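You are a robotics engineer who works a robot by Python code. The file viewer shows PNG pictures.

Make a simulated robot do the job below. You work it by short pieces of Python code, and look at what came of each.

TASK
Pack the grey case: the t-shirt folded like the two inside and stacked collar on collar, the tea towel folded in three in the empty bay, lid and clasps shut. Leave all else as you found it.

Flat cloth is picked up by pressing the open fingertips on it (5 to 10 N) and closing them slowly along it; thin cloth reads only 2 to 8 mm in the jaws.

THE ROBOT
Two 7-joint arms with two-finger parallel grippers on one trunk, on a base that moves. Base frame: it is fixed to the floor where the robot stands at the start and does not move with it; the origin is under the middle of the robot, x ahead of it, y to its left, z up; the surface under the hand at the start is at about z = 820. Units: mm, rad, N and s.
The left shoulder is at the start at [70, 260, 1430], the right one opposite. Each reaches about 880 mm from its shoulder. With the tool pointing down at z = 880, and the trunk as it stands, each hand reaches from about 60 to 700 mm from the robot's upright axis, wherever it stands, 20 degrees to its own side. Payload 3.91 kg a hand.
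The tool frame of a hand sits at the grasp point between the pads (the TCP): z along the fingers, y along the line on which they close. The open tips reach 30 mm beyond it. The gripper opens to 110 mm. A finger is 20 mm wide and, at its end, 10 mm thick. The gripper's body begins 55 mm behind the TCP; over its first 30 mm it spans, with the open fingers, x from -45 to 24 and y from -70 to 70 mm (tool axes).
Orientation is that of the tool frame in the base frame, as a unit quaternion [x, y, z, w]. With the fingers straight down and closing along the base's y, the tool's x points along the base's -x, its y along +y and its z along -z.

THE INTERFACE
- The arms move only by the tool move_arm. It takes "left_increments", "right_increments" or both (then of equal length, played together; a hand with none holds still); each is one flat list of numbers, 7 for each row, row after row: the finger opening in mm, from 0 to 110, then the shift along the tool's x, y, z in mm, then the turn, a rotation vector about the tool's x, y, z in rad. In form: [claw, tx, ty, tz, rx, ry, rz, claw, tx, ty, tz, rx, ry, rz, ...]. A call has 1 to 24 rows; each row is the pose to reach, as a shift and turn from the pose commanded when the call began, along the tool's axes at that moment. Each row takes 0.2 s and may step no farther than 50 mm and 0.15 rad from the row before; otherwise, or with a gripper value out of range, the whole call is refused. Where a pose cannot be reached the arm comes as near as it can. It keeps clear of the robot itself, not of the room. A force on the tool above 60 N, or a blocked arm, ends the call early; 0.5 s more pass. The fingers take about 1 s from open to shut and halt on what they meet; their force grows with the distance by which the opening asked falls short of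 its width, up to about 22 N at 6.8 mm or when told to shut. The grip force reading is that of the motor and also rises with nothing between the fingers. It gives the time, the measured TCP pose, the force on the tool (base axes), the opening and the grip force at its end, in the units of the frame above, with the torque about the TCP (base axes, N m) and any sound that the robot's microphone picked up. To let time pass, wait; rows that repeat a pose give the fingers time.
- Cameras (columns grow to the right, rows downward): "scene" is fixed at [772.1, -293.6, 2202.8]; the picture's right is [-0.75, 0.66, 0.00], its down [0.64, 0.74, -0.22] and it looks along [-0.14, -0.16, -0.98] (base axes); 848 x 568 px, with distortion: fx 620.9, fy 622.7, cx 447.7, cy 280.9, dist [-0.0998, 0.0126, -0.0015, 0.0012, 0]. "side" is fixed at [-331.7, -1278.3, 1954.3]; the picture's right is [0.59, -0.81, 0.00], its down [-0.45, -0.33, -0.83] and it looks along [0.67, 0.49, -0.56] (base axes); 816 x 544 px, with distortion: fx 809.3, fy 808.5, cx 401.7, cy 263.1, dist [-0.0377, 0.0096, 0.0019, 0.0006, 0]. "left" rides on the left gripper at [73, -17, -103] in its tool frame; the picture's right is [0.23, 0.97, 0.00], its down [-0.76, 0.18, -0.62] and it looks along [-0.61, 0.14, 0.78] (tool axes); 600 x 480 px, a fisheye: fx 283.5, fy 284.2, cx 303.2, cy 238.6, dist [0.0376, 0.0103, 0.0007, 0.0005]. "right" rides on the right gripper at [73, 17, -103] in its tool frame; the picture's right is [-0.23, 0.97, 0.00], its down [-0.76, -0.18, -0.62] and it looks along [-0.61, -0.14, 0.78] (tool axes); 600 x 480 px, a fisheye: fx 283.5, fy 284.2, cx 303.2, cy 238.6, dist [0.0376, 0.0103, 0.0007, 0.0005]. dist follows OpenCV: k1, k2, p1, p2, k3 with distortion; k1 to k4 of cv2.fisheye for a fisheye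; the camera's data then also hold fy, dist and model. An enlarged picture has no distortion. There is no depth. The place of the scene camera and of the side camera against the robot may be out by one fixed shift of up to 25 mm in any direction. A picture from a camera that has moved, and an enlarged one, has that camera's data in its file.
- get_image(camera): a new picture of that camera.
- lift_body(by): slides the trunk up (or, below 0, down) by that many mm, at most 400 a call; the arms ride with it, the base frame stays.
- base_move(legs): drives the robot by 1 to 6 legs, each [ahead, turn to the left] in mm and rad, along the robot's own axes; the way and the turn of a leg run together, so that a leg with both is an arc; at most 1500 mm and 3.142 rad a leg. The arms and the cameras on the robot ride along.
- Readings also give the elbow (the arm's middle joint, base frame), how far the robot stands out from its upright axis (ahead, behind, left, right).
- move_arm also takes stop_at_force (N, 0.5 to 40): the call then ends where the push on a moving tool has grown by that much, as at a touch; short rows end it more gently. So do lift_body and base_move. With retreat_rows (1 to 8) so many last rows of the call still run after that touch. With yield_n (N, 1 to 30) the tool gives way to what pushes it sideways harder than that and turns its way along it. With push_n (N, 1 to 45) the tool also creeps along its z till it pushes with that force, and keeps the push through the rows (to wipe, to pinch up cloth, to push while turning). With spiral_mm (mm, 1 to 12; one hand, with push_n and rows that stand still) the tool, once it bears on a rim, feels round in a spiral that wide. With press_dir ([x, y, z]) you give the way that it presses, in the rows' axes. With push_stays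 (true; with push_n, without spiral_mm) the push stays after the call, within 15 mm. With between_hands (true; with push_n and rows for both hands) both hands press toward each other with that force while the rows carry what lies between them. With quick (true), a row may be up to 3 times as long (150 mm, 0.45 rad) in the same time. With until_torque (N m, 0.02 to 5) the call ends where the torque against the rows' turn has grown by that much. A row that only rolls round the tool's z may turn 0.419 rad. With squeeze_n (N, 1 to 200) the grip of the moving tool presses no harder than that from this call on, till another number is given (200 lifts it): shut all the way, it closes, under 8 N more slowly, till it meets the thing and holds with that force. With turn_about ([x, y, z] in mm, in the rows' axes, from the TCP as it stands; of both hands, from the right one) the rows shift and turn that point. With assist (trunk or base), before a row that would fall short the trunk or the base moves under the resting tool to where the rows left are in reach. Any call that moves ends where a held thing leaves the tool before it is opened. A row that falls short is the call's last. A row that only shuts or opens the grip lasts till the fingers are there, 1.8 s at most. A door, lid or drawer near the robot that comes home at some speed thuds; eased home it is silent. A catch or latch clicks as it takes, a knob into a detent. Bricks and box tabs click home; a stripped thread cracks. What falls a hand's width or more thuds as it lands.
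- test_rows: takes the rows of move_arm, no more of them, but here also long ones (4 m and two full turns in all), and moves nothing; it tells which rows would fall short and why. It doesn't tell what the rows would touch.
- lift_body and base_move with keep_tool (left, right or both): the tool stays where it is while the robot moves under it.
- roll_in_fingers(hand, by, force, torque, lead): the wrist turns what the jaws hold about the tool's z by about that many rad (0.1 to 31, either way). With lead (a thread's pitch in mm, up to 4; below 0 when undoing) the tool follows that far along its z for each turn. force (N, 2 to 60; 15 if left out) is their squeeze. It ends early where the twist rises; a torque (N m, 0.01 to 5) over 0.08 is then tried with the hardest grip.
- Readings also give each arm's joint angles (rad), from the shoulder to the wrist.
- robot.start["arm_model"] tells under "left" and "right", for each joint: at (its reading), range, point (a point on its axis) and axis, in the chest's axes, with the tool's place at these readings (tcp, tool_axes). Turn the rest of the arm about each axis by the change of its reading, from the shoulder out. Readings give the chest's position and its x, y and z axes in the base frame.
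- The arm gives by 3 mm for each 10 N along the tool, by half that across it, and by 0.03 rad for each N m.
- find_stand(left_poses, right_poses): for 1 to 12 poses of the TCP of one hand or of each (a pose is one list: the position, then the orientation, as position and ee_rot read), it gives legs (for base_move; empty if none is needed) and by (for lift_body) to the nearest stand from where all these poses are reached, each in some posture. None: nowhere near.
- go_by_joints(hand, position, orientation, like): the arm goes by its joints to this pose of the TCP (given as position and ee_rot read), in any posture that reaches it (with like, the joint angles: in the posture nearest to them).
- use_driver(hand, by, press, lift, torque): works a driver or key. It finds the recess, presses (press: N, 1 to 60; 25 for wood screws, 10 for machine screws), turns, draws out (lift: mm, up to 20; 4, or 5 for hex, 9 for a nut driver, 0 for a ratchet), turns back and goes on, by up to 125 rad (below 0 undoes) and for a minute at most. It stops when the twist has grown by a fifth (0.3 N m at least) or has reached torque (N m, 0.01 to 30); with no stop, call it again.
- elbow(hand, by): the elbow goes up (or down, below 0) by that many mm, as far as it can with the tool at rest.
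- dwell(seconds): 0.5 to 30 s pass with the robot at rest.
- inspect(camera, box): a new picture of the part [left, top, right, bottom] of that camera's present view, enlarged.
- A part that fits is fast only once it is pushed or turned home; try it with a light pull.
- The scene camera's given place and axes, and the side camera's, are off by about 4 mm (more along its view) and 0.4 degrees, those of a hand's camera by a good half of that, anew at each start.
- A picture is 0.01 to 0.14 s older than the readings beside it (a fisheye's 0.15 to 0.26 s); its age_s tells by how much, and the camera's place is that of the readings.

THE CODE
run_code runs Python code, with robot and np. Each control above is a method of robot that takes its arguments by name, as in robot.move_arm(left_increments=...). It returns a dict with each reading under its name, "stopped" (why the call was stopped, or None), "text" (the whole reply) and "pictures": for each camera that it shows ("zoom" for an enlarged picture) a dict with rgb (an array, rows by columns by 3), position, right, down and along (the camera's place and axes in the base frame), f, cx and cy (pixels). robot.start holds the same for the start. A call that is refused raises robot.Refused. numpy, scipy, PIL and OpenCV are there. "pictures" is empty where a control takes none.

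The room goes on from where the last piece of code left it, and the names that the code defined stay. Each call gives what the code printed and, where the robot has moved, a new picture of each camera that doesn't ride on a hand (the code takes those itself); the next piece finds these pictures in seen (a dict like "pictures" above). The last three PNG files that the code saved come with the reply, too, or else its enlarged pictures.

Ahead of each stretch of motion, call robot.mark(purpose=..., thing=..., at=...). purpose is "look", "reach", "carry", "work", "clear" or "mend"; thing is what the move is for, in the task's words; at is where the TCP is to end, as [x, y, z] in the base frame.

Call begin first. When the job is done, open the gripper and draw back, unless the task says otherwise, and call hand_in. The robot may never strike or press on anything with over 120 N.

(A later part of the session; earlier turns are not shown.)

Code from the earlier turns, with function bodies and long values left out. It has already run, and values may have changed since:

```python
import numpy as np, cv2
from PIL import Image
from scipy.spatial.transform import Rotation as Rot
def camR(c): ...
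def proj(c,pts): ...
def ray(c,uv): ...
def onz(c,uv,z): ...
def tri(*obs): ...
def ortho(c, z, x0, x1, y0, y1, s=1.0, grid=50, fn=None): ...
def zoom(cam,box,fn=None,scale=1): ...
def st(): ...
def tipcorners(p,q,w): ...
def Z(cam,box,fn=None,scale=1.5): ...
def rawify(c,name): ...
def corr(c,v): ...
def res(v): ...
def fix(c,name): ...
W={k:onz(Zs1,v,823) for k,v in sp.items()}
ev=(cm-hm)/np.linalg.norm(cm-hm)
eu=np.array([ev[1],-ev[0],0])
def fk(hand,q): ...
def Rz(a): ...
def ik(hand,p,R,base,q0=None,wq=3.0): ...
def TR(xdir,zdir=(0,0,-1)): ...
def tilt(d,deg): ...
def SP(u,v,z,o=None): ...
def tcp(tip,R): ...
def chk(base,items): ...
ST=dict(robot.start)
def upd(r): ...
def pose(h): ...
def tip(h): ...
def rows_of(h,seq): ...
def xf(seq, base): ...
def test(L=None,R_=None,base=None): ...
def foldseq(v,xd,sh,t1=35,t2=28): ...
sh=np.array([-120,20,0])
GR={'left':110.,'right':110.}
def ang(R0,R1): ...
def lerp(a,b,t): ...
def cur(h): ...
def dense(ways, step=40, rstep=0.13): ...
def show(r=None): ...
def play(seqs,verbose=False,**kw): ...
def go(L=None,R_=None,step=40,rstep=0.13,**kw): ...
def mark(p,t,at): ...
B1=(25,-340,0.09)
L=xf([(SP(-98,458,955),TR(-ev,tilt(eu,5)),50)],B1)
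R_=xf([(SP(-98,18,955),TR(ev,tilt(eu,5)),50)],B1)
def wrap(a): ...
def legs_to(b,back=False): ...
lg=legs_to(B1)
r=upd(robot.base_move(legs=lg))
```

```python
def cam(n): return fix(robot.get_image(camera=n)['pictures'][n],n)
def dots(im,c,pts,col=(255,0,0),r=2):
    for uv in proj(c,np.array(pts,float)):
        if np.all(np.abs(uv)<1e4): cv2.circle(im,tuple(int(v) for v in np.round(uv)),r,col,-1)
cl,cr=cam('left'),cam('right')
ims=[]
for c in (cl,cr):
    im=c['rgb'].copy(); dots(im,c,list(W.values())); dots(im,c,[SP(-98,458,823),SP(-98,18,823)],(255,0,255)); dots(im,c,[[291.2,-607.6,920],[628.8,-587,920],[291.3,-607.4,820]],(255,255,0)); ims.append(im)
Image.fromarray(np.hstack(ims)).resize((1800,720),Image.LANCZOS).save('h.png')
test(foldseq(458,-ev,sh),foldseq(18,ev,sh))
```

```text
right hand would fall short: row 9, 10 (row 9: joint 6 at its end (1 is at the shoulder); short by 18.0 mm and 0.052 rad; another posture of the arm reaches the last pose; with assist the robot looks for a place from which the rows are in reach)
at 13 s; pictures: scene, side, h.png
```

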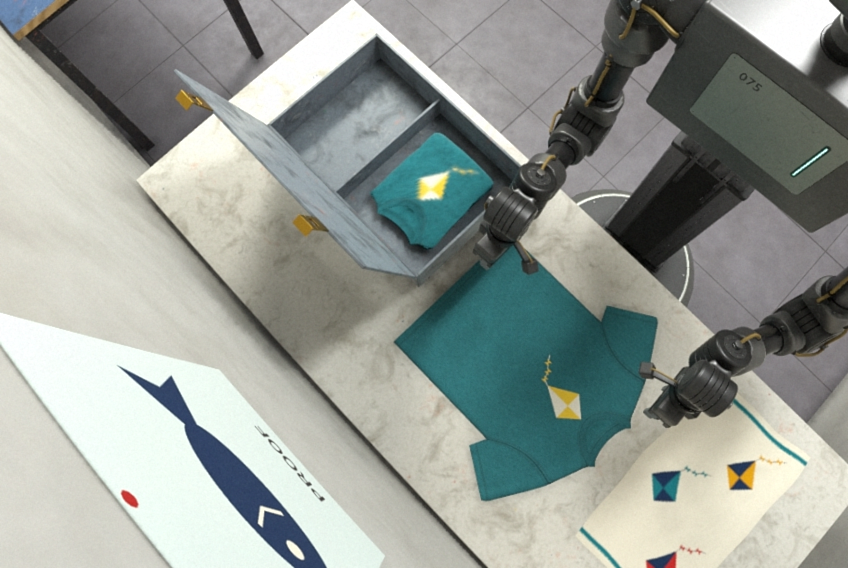

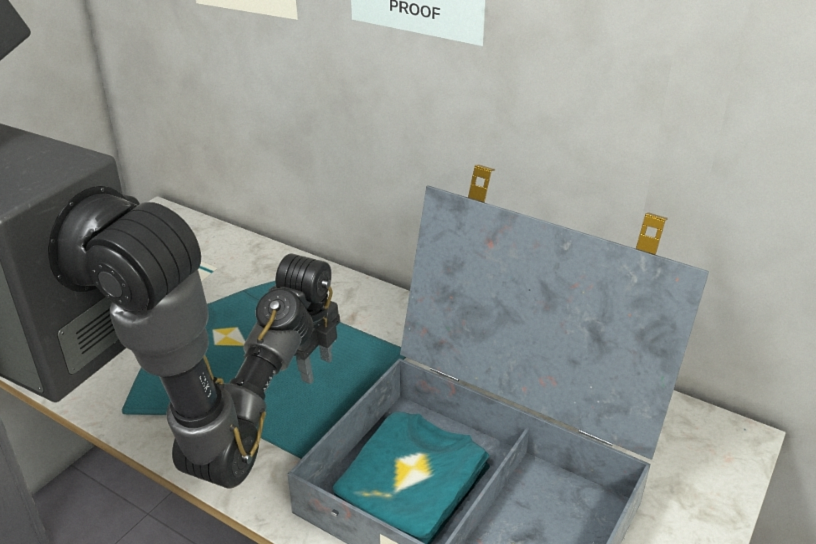

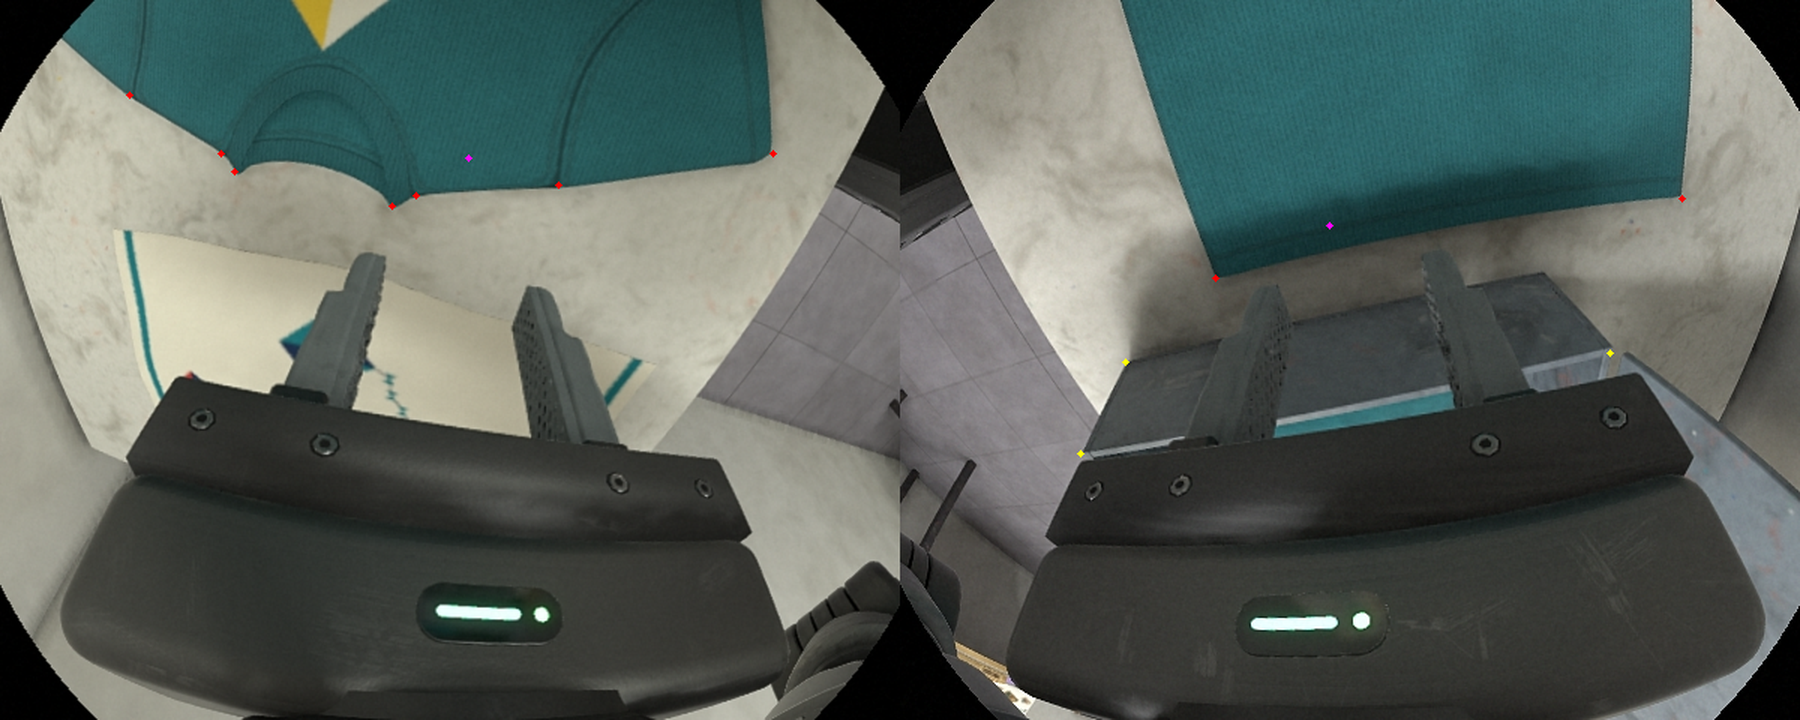

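```python
def hands(fn='h.png',scale=1.5):
    cl,cr=cam('left'),cam('right')
    Image.fromarray(np.hstack([cl['rgb'],cr['rgb']])).resize((int(1200*scale),int(480*scale)),Image.LANCZOS).save(fn); return cl,cr
def still(grips,hs=('left','right'),**kw):
    args={h+'_increments':sum([[float(g),0,0,0,0,0,0] for g in grips],[]) for h in hs}
    r=upd(robot.move_arm(**args,**kw))
    for h in hs: GR[h]=float(grips[-1])
    return r
mark('reach','t-shirt',SP(-98,458,852))
go([(SP(-98,458,870),TR(-ev),50),(SP(-98,458,827),TR(-ev),50)],[(SP(-98,18,870),TR(ev),50),(SP(-98,18,827),TR(ev),50)],step=30); show()
r=still([50]*5,push_n=8); print(r['text']); show()
hands();
```

```text
left: tip [446.8 -87.5 826.9] z [ 0. -0. -1.] F [0.2 0.2 0.1] w 50.0 gf 0.1 q [ 0.15 -0.01 -0.31  1.48  0.53 -1.64  1.28] elb [144.0, -73.0, 1060.0]
right: tip [ 475.1 -525.9  828.1] z [ 0.  0. -1.] F [ 0.3  0.  -0.5] w 50.0 gf 0.0 q [ 0.03  0.   -0.05  1.63  0.04 -1.66  1.65] elb [168.0, -580.0, 1052.0]
base [26.4, -340.1, 0.134] chest z 1429.5 t 15.2 stopped None
clock: 16.4
left_position: [447.1, -87.4, 852.2]
left_ee_rot: [0.73, -0.684, 0.001, -0.001]
left_contact_force: [-1.5, 0.4, 9.2]
left_mean force: [-0.05, 0.15, 4.16]
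left_ft_torque: [-0.04, 0.04, 0.0]
left_grip_width: 50.0
left_finger_force: 0.0
left_joint angles: [0.147, -0.023, -0.298, 1.463, 0.529, -1.616, 1.276]
left_elbow: [146.0, -76.0, 1060.0]
right_position: [475.0, -526.1, 852.3]
right_ee_rot: [0.684, 0.73, 0.001, 0.002]
right_contact_force: [-0.3, -0.9, 8.0]
right_mean force: [0.0, -0.47, 4.07]
right_ft_torque: [0.01, 0.07, 0.02]
right_grip_width: 50.0
right_finger_force: 0.1
right_joint angles: [0.03, 0.003, -0.054, 1.606, 0.045, -1.634, 1.644]
right_elbow: [169.0, -579.0, 1053.0]
left joints allow a turn about the tool's z of: [6.109, -1.92]
right joints allow a turn about the tool's z of: [2.443, -5.76]
trunk travel left (down, up): [-940.0, 0.0]
robot x, y, heading: [26.4, -340.1, 0.134]
stands out: [510.0, 280.0, 320.0, 320.0]
chest position: [22.2, -337.0, 1429.7]
chest axes: [[0.9914, 0.1305, 0.0012], [-0.1305, 0.9914, 0.0], [-0.0012, -0.0002, 1.0]]
left: tip [447.2 -87.4 822.2] z [ 0.  0. -1.] F [-1.5  0.4  9.2] w 50.0 gf 0.0 q [ 0.15 -0.02 -0.3   1.46  0.53 -1.62  1.28] elb [146.0, -76.0, 1060.0]
right: tip [ 475.1 -526.1  822.3] z [ 0. -0. -1.] F [-0.3 -0.9  8. ] w 50.0 gf 0.1 q [ 0.03  0.   -0.05  1.61  0.04 -1.63  1.64] elb [169.0, -579.0, 1053.0]
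base [26.4, -340.1, 0.134] chest z 1429.7 t 16.4 stopped None
at 16 s; pictures: scene, side, h.png
```

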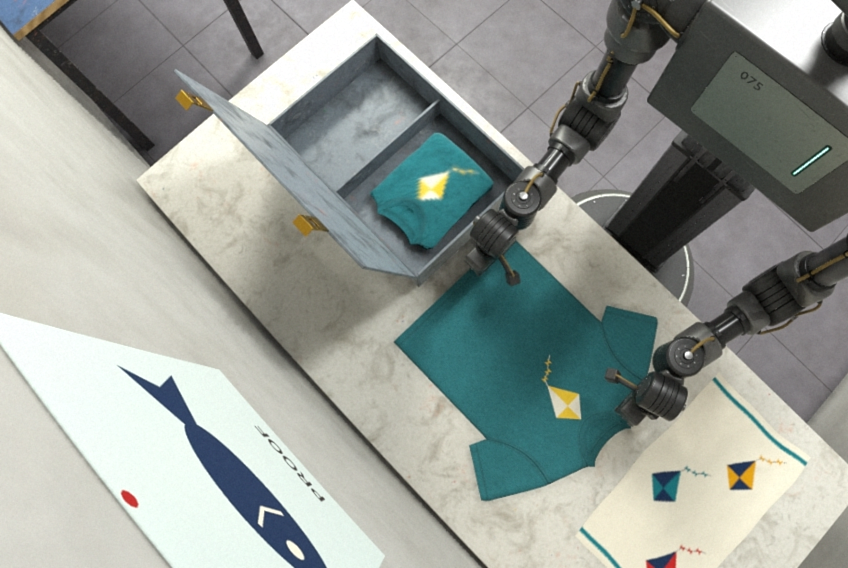

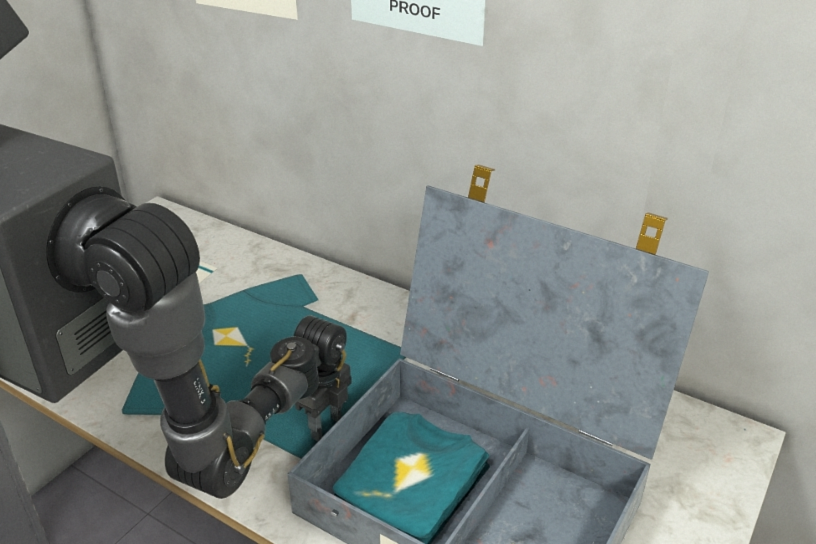

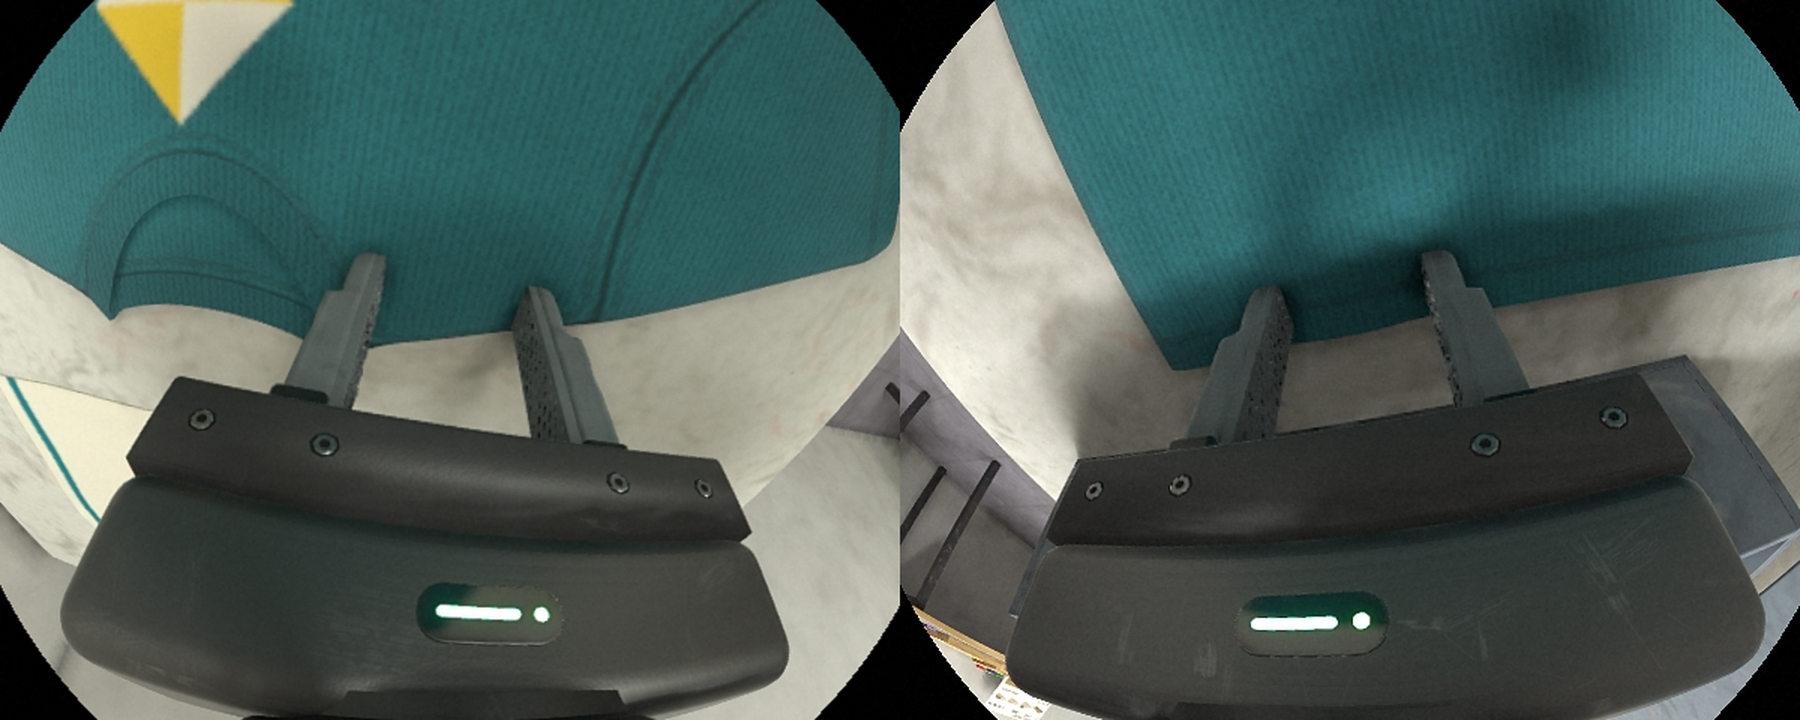

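```python
mark('work','t-shirt',SP(-98,458,852))
r=still([50,44,38,32,26,20,14,8,0,0],push_n=8); show()
hands();
```

```text
left: tip [447.5 -87.9 822.3] z [ 0.  0. -1.] F [-0.9 -0.2  7.4] w 4.1 gf 21.7 q [ 0.15 -0.02 -0.31  1.46  0.53 -1.62  1.28] elb [146.0, -75.0, 1060.0]
right: tip [ 475.4 -525.6  822.3] z [-0. -0. -1.] F [-1.4 -0.7  9.6] w 7.7 gf 3.8 q [ 0.04  0.   -0.06  1.6   0.05 -1.64  1.65] elb [171.0, -580.0, 1052.0]
base [26.4, -340.1, 0.134] chest z 1429.5 t 25.1 stopped None
at 25 s; pictures: scene, side, h.png
```

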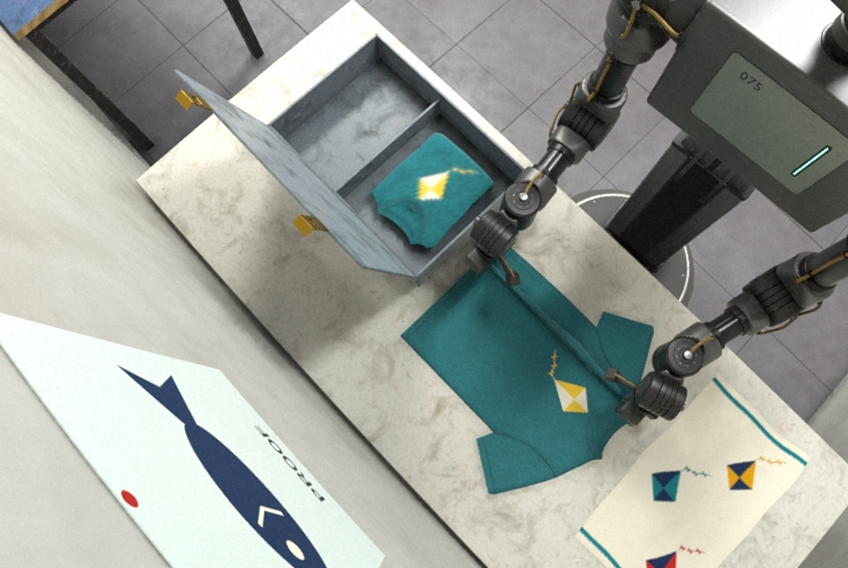

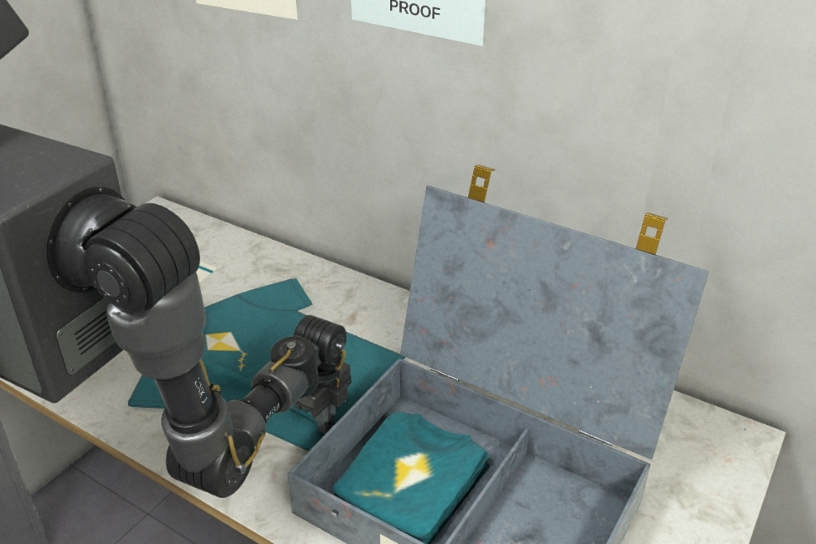

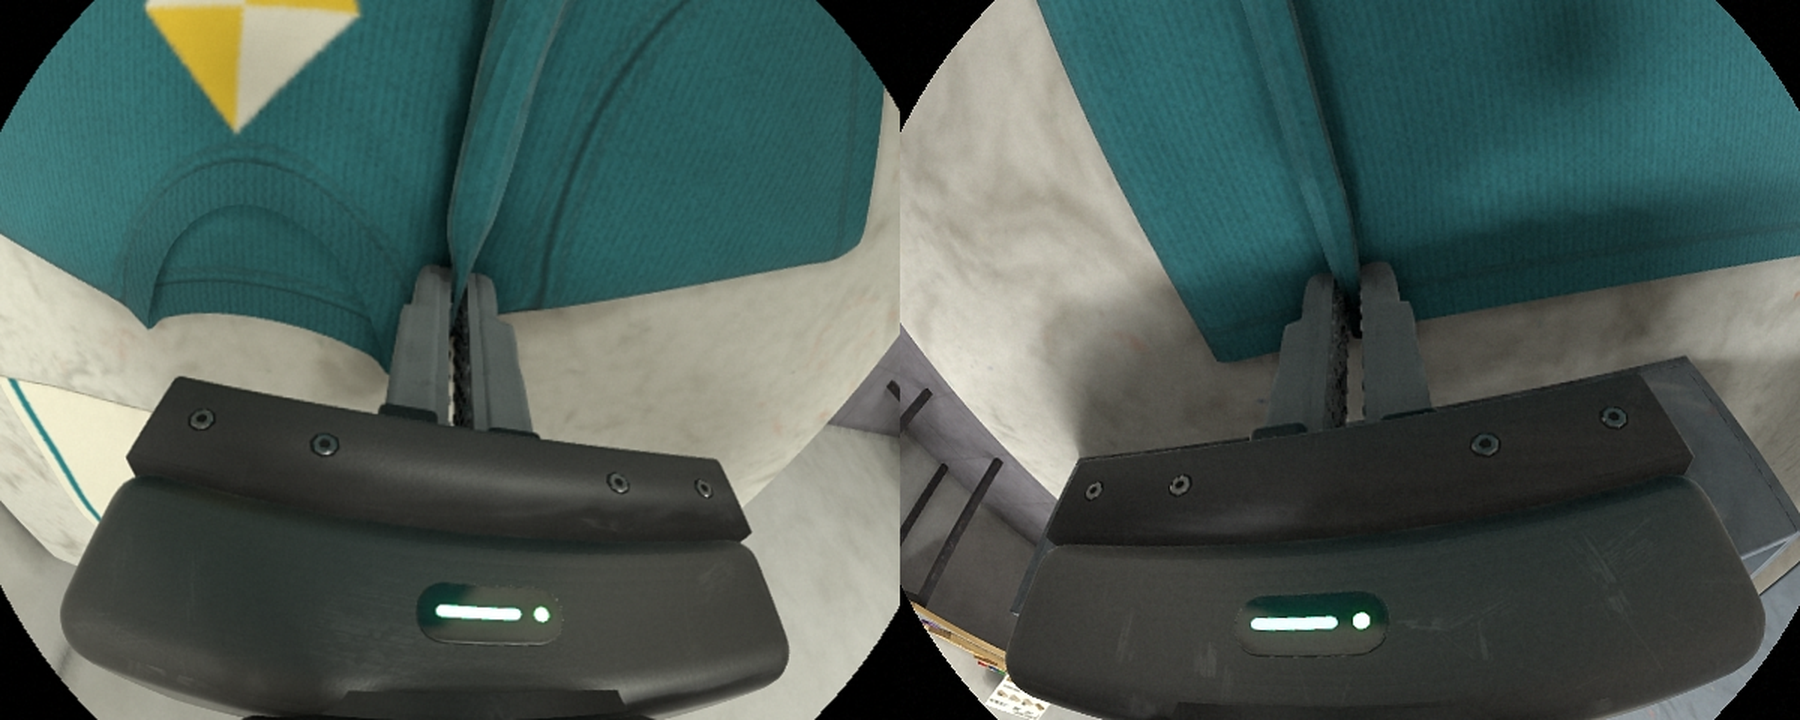

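```python
print(r['text'])
r=upd(robot.dwell(seconds=0.5)); show()
Z('right',[240,130,370,260],'z1.png',1); Z('left',[240,130,370,260],'z2.png',1);
```

```text
clock: 25.1
left_position: [447.5, -87.9, 852.3]
left_ee_rot: [0.728, -0.685, 0.0, -0.001]
left_contact_force: [-0.9, -0.2, 7.4]
left_mean force: [-0.06, -0.26, 7.97]
left_ft_torque: [-0.02, -0.03, 0.0]
left_grip_width: 4.1
left_finger_force: 21.7
left_joint angles: [0.148, -0.019, -0.307, 1.463, 0.532, -1.616, 1.276]
left_elbow: [146.0, -75.0, 1060.0]
right_position: [475.4, -525.5, 852.3]
right_ee_rot: [0.685, 0.729, -0.002, 0.001]
right_contact_force: [-1.4, -0.7, 9.6]
right_mean force: [-0.37, -0.28, 7.93]
right_ft_torque: [-0.02, 0.01, -0.01]
right_grip_width: 7.7
right_finger_force: 3.8
right_joint angles: [0.035, 0.005, -0.061, 1.602, 0.052, -1.639, 1.648]
right_elbow: [171.0, -580.0, 1052.0]
left joints allow a turn about the tool's z of: [5.934, -1.92]
right joints allow a turn about the tool's z of: [2.443, -5.76]
trunk travel left (down, up): [-940.0, 0.0]
robot x, y, heading: [26.4, -340.1, 0.134]
stands out: [510.0, 280.0, 320.0, 320.0]
chest position: [22.3, -336.8, 1429.5]
chest axes: [[0.9914, 0.1305, 0.0011], [-0.1305, 0.9914, -0.0001], [-0.0011, 0.0, 1.0]]
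left: tip [447.4 -87.9 822.3] z [ 0.  0. -1.] F [-0.6  0.1  7. ] w 4.1 gf 22.4 q [ 0.15 -0.02 -0.3   1.46  0.53 -1.62  1.28] elb [146.0, -75.0, 1060.0]
right: tip [ 475.3 -525.8  822.3] z [ 0.   -0.01 -1.  ] F [-0.9 -0.4  8.8] w 7.7 gf 3.3 q [ 0.04  0.   -0.06  1.6   0.05 -1.64  1.65] elb [171.0, -580.0, 1053.0]
base [26.5, -340.1, 0.134] chest z 1429.6 t 25.6 stopped None
at 26 s; pictures: scene, side, z1.png, z2.png
```

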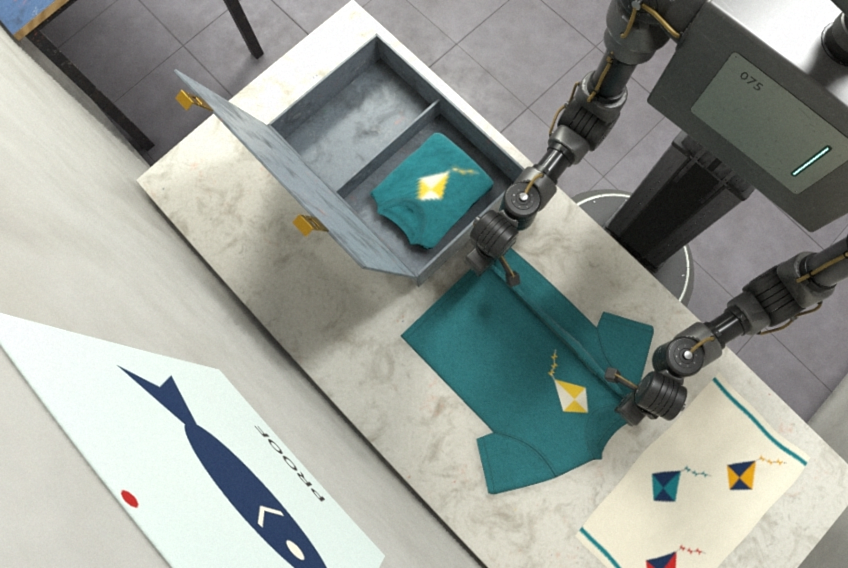

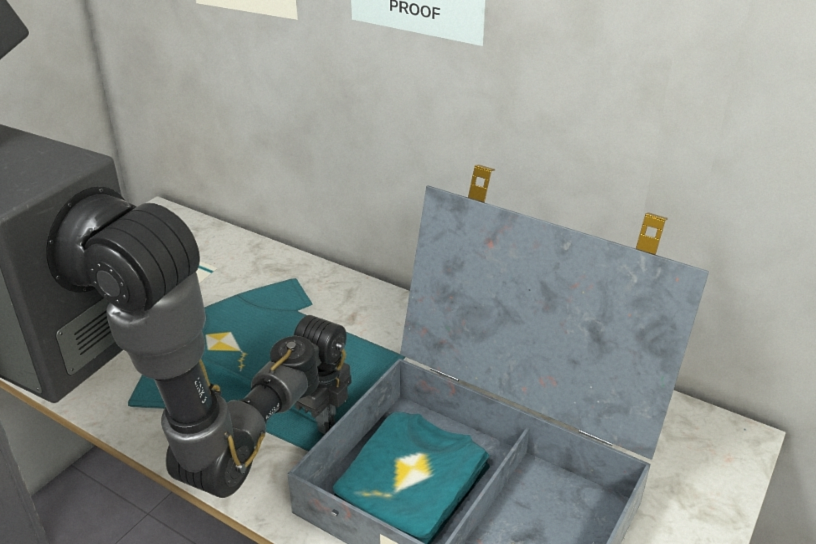

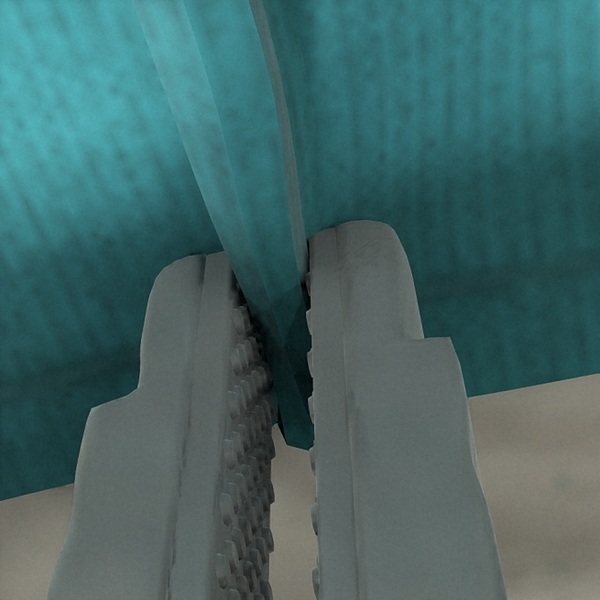

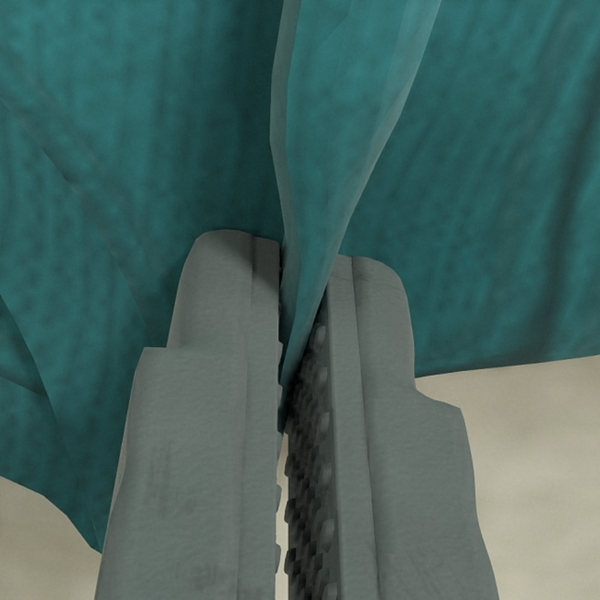

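```python
r=still([0,0],hs=('right',)); show()
```

```text
left: tip [447.4 -87.9 822.3] z [ 0.  0. -1.] F [-0.4  0.   7.2] w 4.1 gf 22.4 q [ 0.15 -0.02 -0.3   1.46  0.53 -1.62  1.28] elb [146.0, -75.0, 1060.0]
right: tip [ 475.3 -525.8  822.3] z [ 0.   -0.01 -1.  ] F [-0.9 -0.3  8.8] w 7.7 gf 3.0 q [ 0.04  0.   -0.06  1.6   0.05 -1.64  1.65] elb [171.0, -580.0, 1053.0]
base [26.5, -340.1, 0.134] chest z 1429.6 t 26.1 stopped None
at 26 s; pictures: scene, side
```

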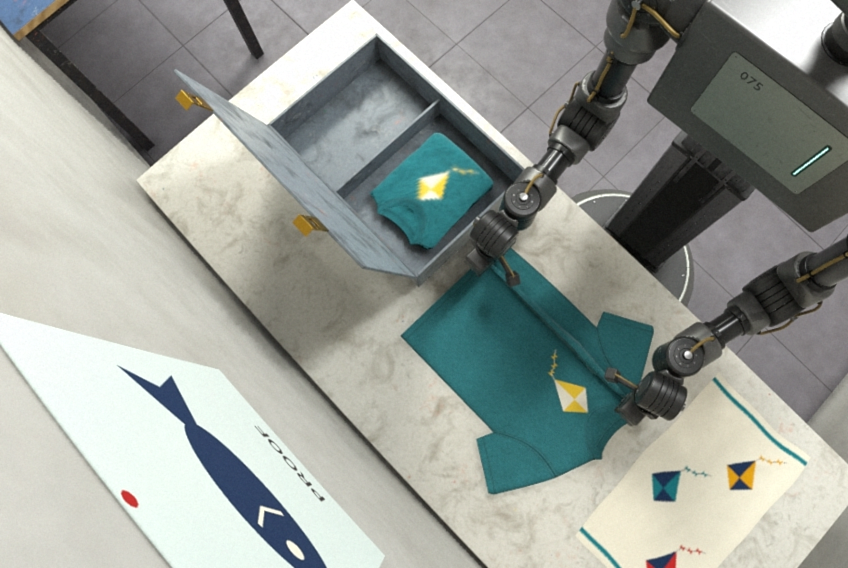

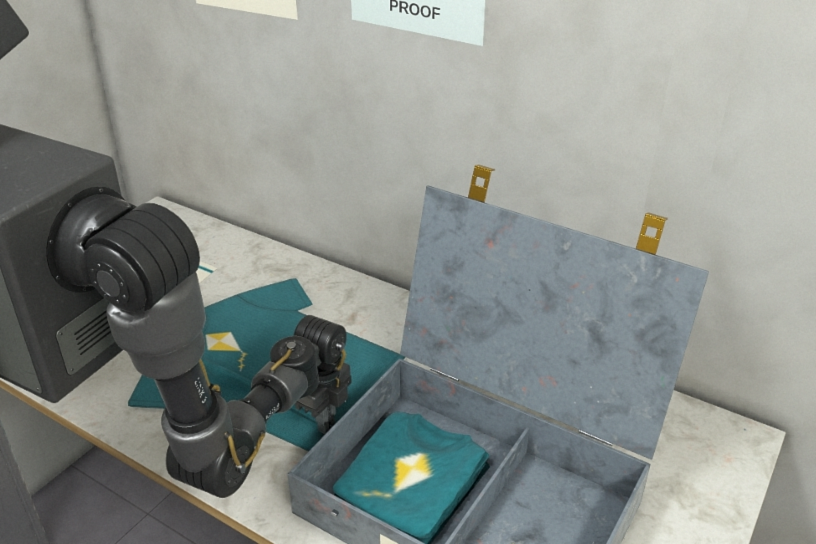

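```python
r=still([4,0,0],hs=('right',)); show()
```

```text
left: tip [447.7 -87.9 822.3] z [-0.  0. -1.] F [-1.3  0.3  7.8] w 4.1 gf 22.2 q [ 0.15 -0.02 -0.31  1.46  0.53 -1.62  1.28] elb [146.0, -75.0, 1060.0]
right: tip [ 476.  -525.7  822.9] z [-0. -0. -1.] F [0.3 0.5 1.3] w 4.1 gf 13.3 q [ 0.04  0.   -0.06  1.6   0.05 -1.64  1.64] elb [171.0, -580.0, 1053.0]
base [26.5, -340.1, 0.134] chest z 1429.6 t 27.4 stopped None
at 27 s; pictures: scene, side
```

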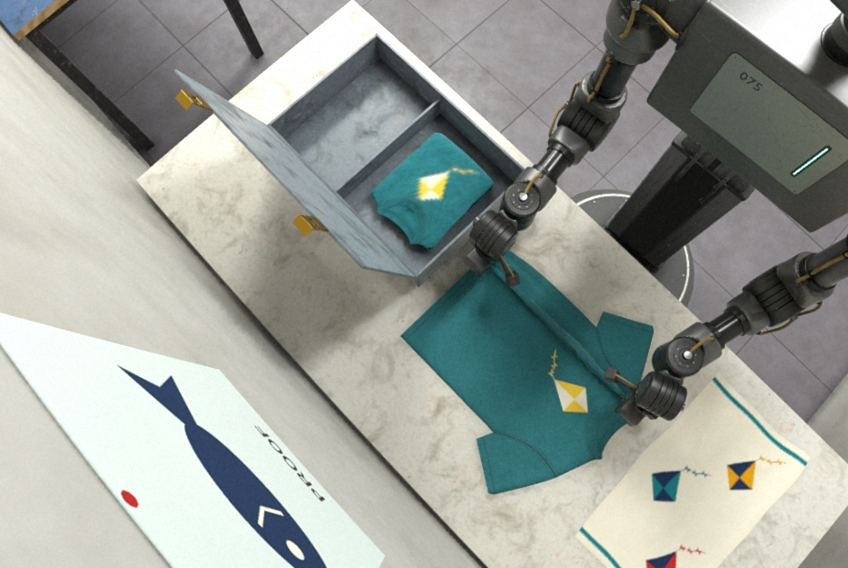

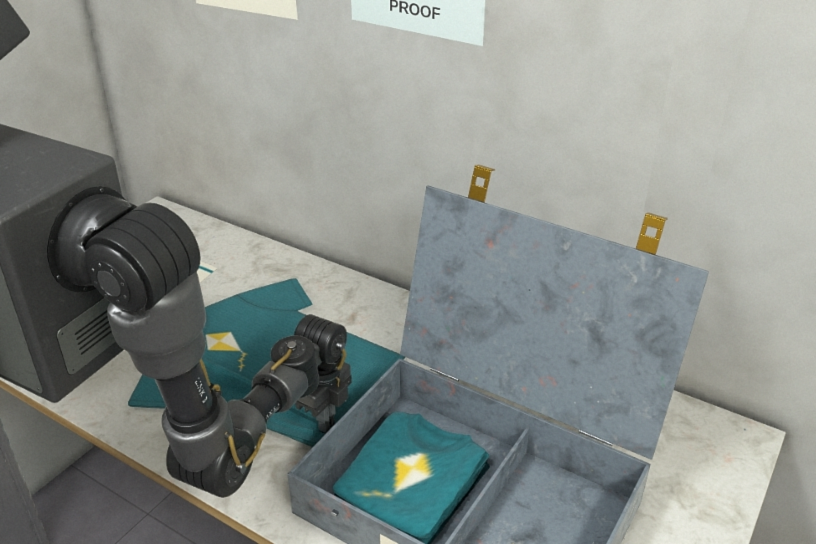

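```python
Z('right',[240,130,370,260],'z1.png',1)
mark('work','t-shirt',SP(-40,458,1035))
go([(SP(-98,458,835),TR(-ev),0),(SP(-70,459,915),TR(-ev,tilt(eu,10)),0)],[(SP(-98,18,835),TR(ev),0),(SP(-70,17,915),TR(ev,tilt(eu,10)),0)],step=20); show()
hands(); Z('scene',[380,200,700,520],'z2.png',1.5);
```

```text
left: tip [474.6 -83.7 911.6] z [ 0.17  0.01 -0.99] F [ 0.4 -0.9 -0.2] w 4.1 gf 22.1 q [ 0.17  0.09 -0.42  1.76  0.57 -1.75  1.36] elb [147.0, -37.0, 1062.0]
right: tip [ 500.1 -526.7  910.6] z [ 0.17  0.01 -0.99] F [ 0.1  0.5 -0.3] w 3.7 gf 22.0 q [ 0.02  0.04 -0.09  1.9   0.08 -1.74  1.66] elb [167.0, -591.0, 1052.0]
base [26.5, -340.1, 0.134] chest z 1429.5 t 29.8 stopped None
at 30 s; pictures: scene, side, z1.png, h.png, z2.png
```

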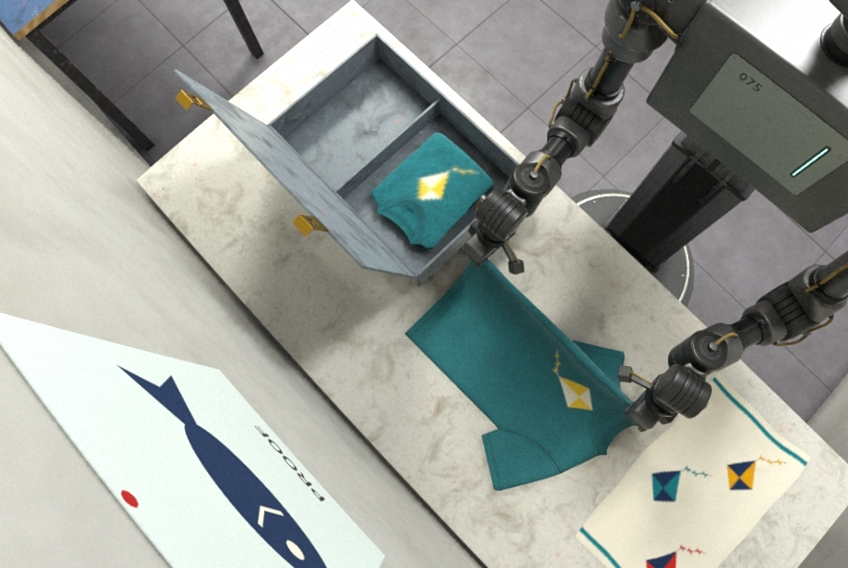

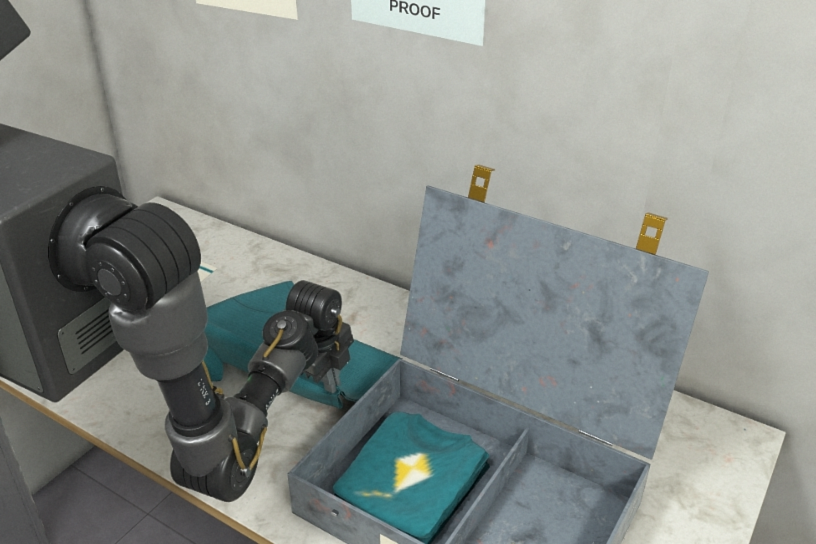

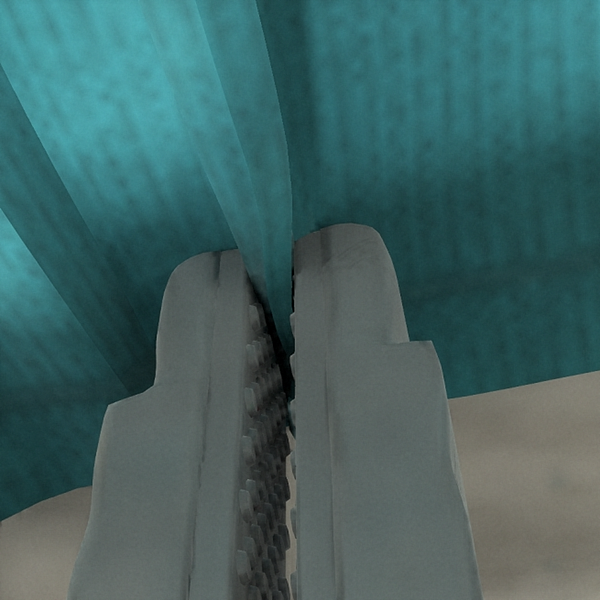

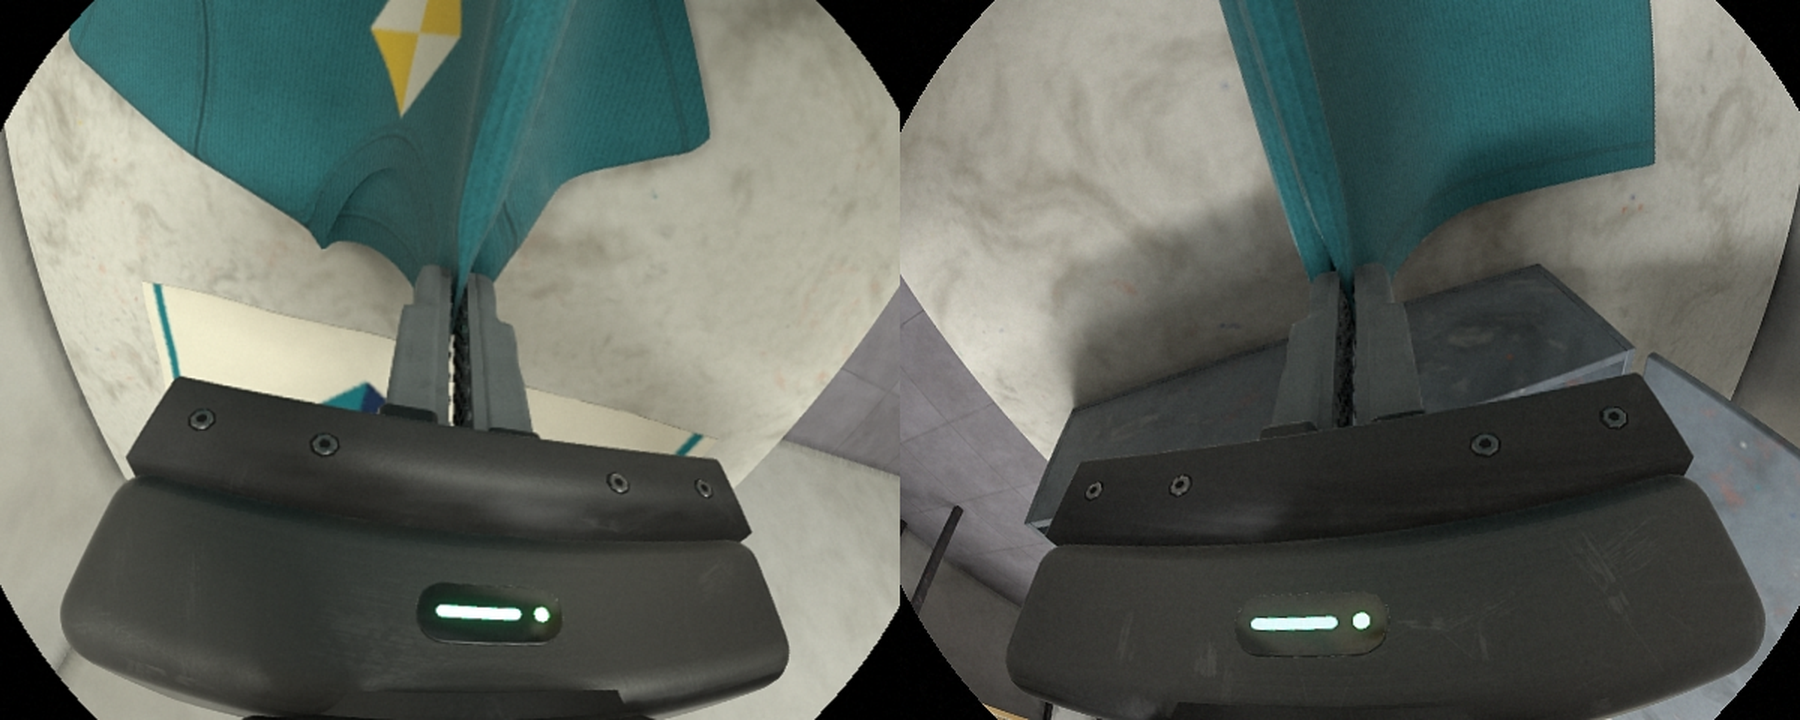

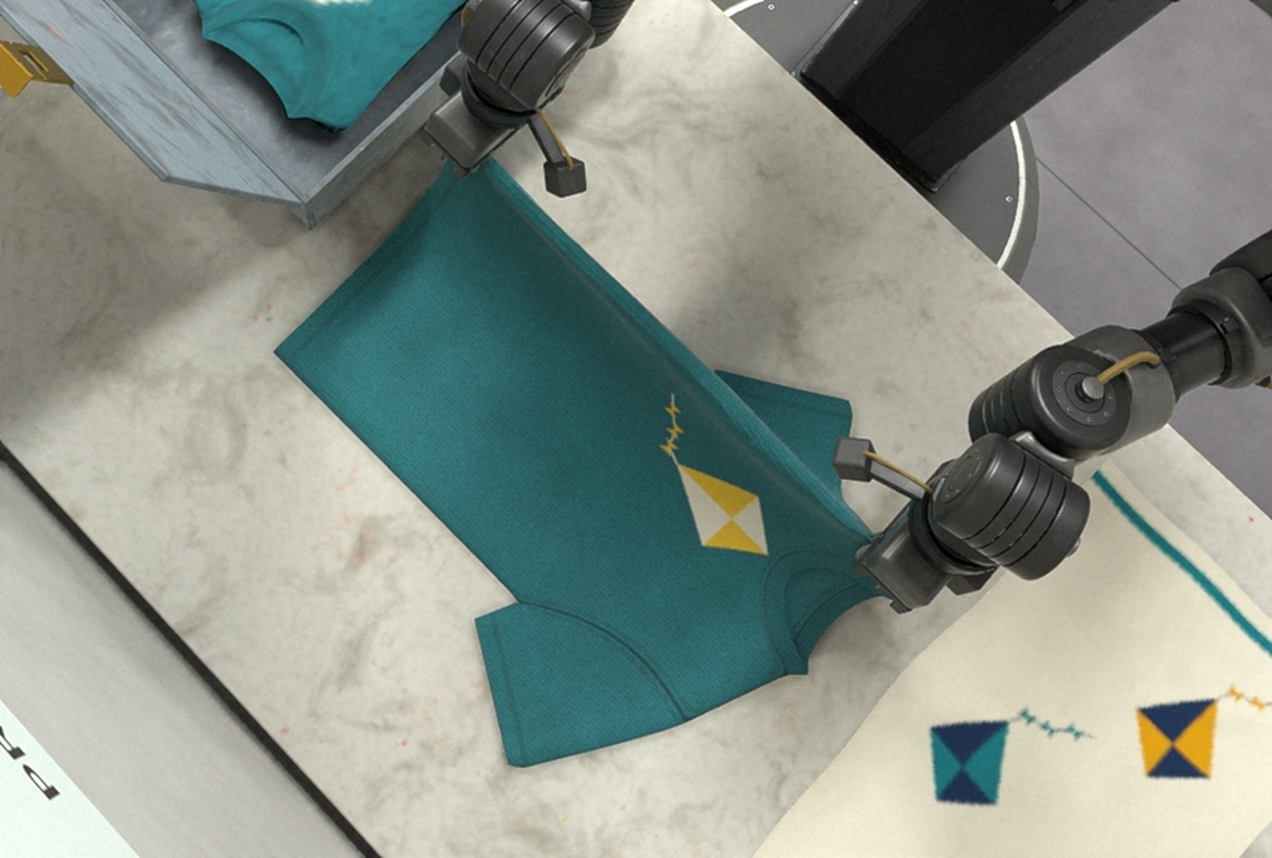

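```python
Z('side',[270,340,400,430],'z1.png',1.5); Z('right',[200,0,420,200],'z2.png',1.3);
```

```text
at 30 s; pictures: z1.png, z2.png
```

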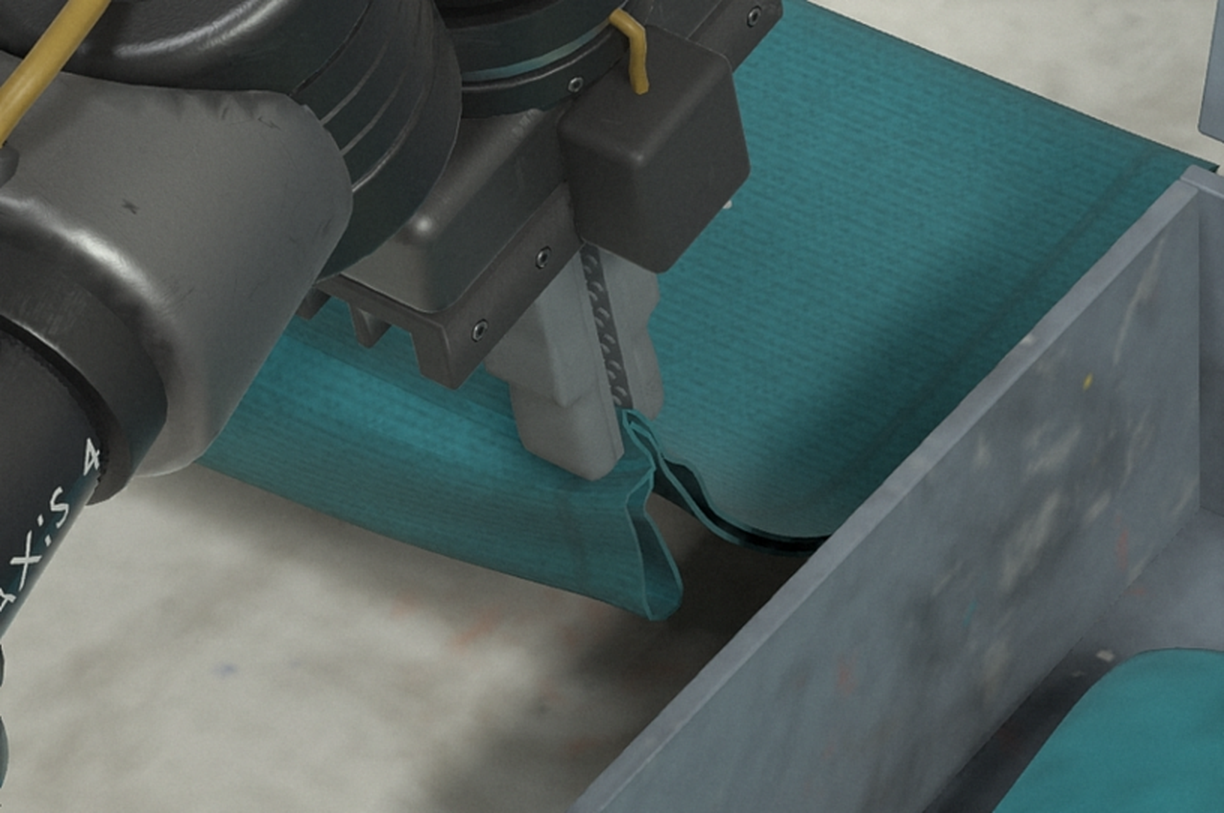

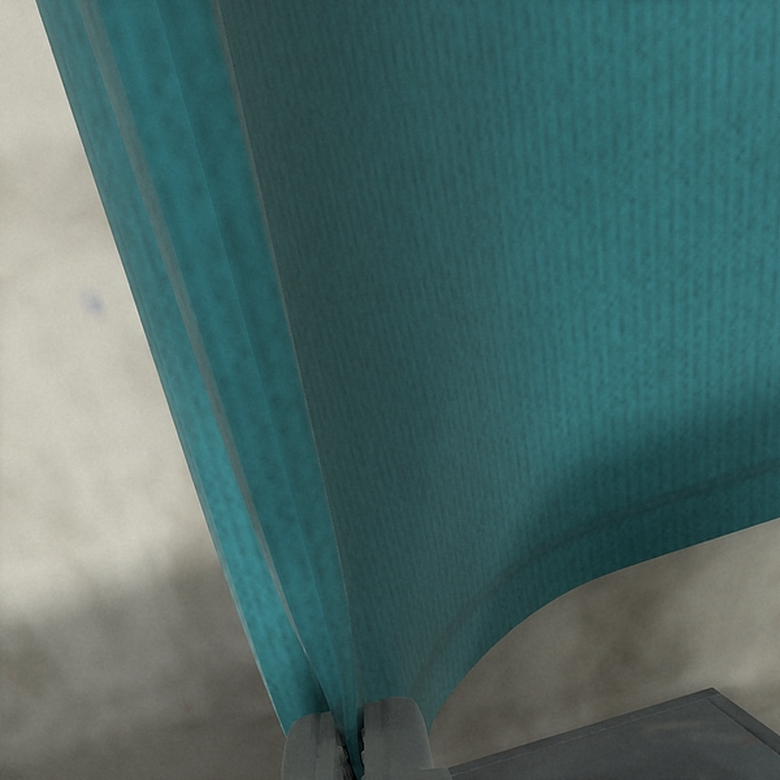

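```python
go([(SP(-30,463,1005),TR(-ev,tilt(eu,22)),0)],[(SP(-30,21,1005),TR(ev,tilt(eu,22)),0)],step=20); show()
hands(); Z('side',[170,260,420,460],'z1.png',1.5);
```

```text
left: tip [ 514.9  -77.5 1005.3] z [ 0.38  0.03 -0.92] F [ 0.3 -1.1 -0.2] w 3.9 gf 22.0 q [ 0.26  0.19 -0.51  1.97  0.56 -1.79  1.48] elb [175.0, 1.0, 1074.0]
right: tip [ 542.3 -519.5 1004.6] z [ 0.37  0.02 -0.93] F [-0.4  0.8 -1.2] w 3.7 gf 21.9 q [ 0.1   0.07 -0.12  2.09  0.04 -1.8   1.73] elb [198.0, -599.0, 1056.0]
base [26.5, -340.1, 0.134] chest z 1429.0 t 31.2 stopped None
at 32 s; pictures: scene, side, h.png, z1.png
```

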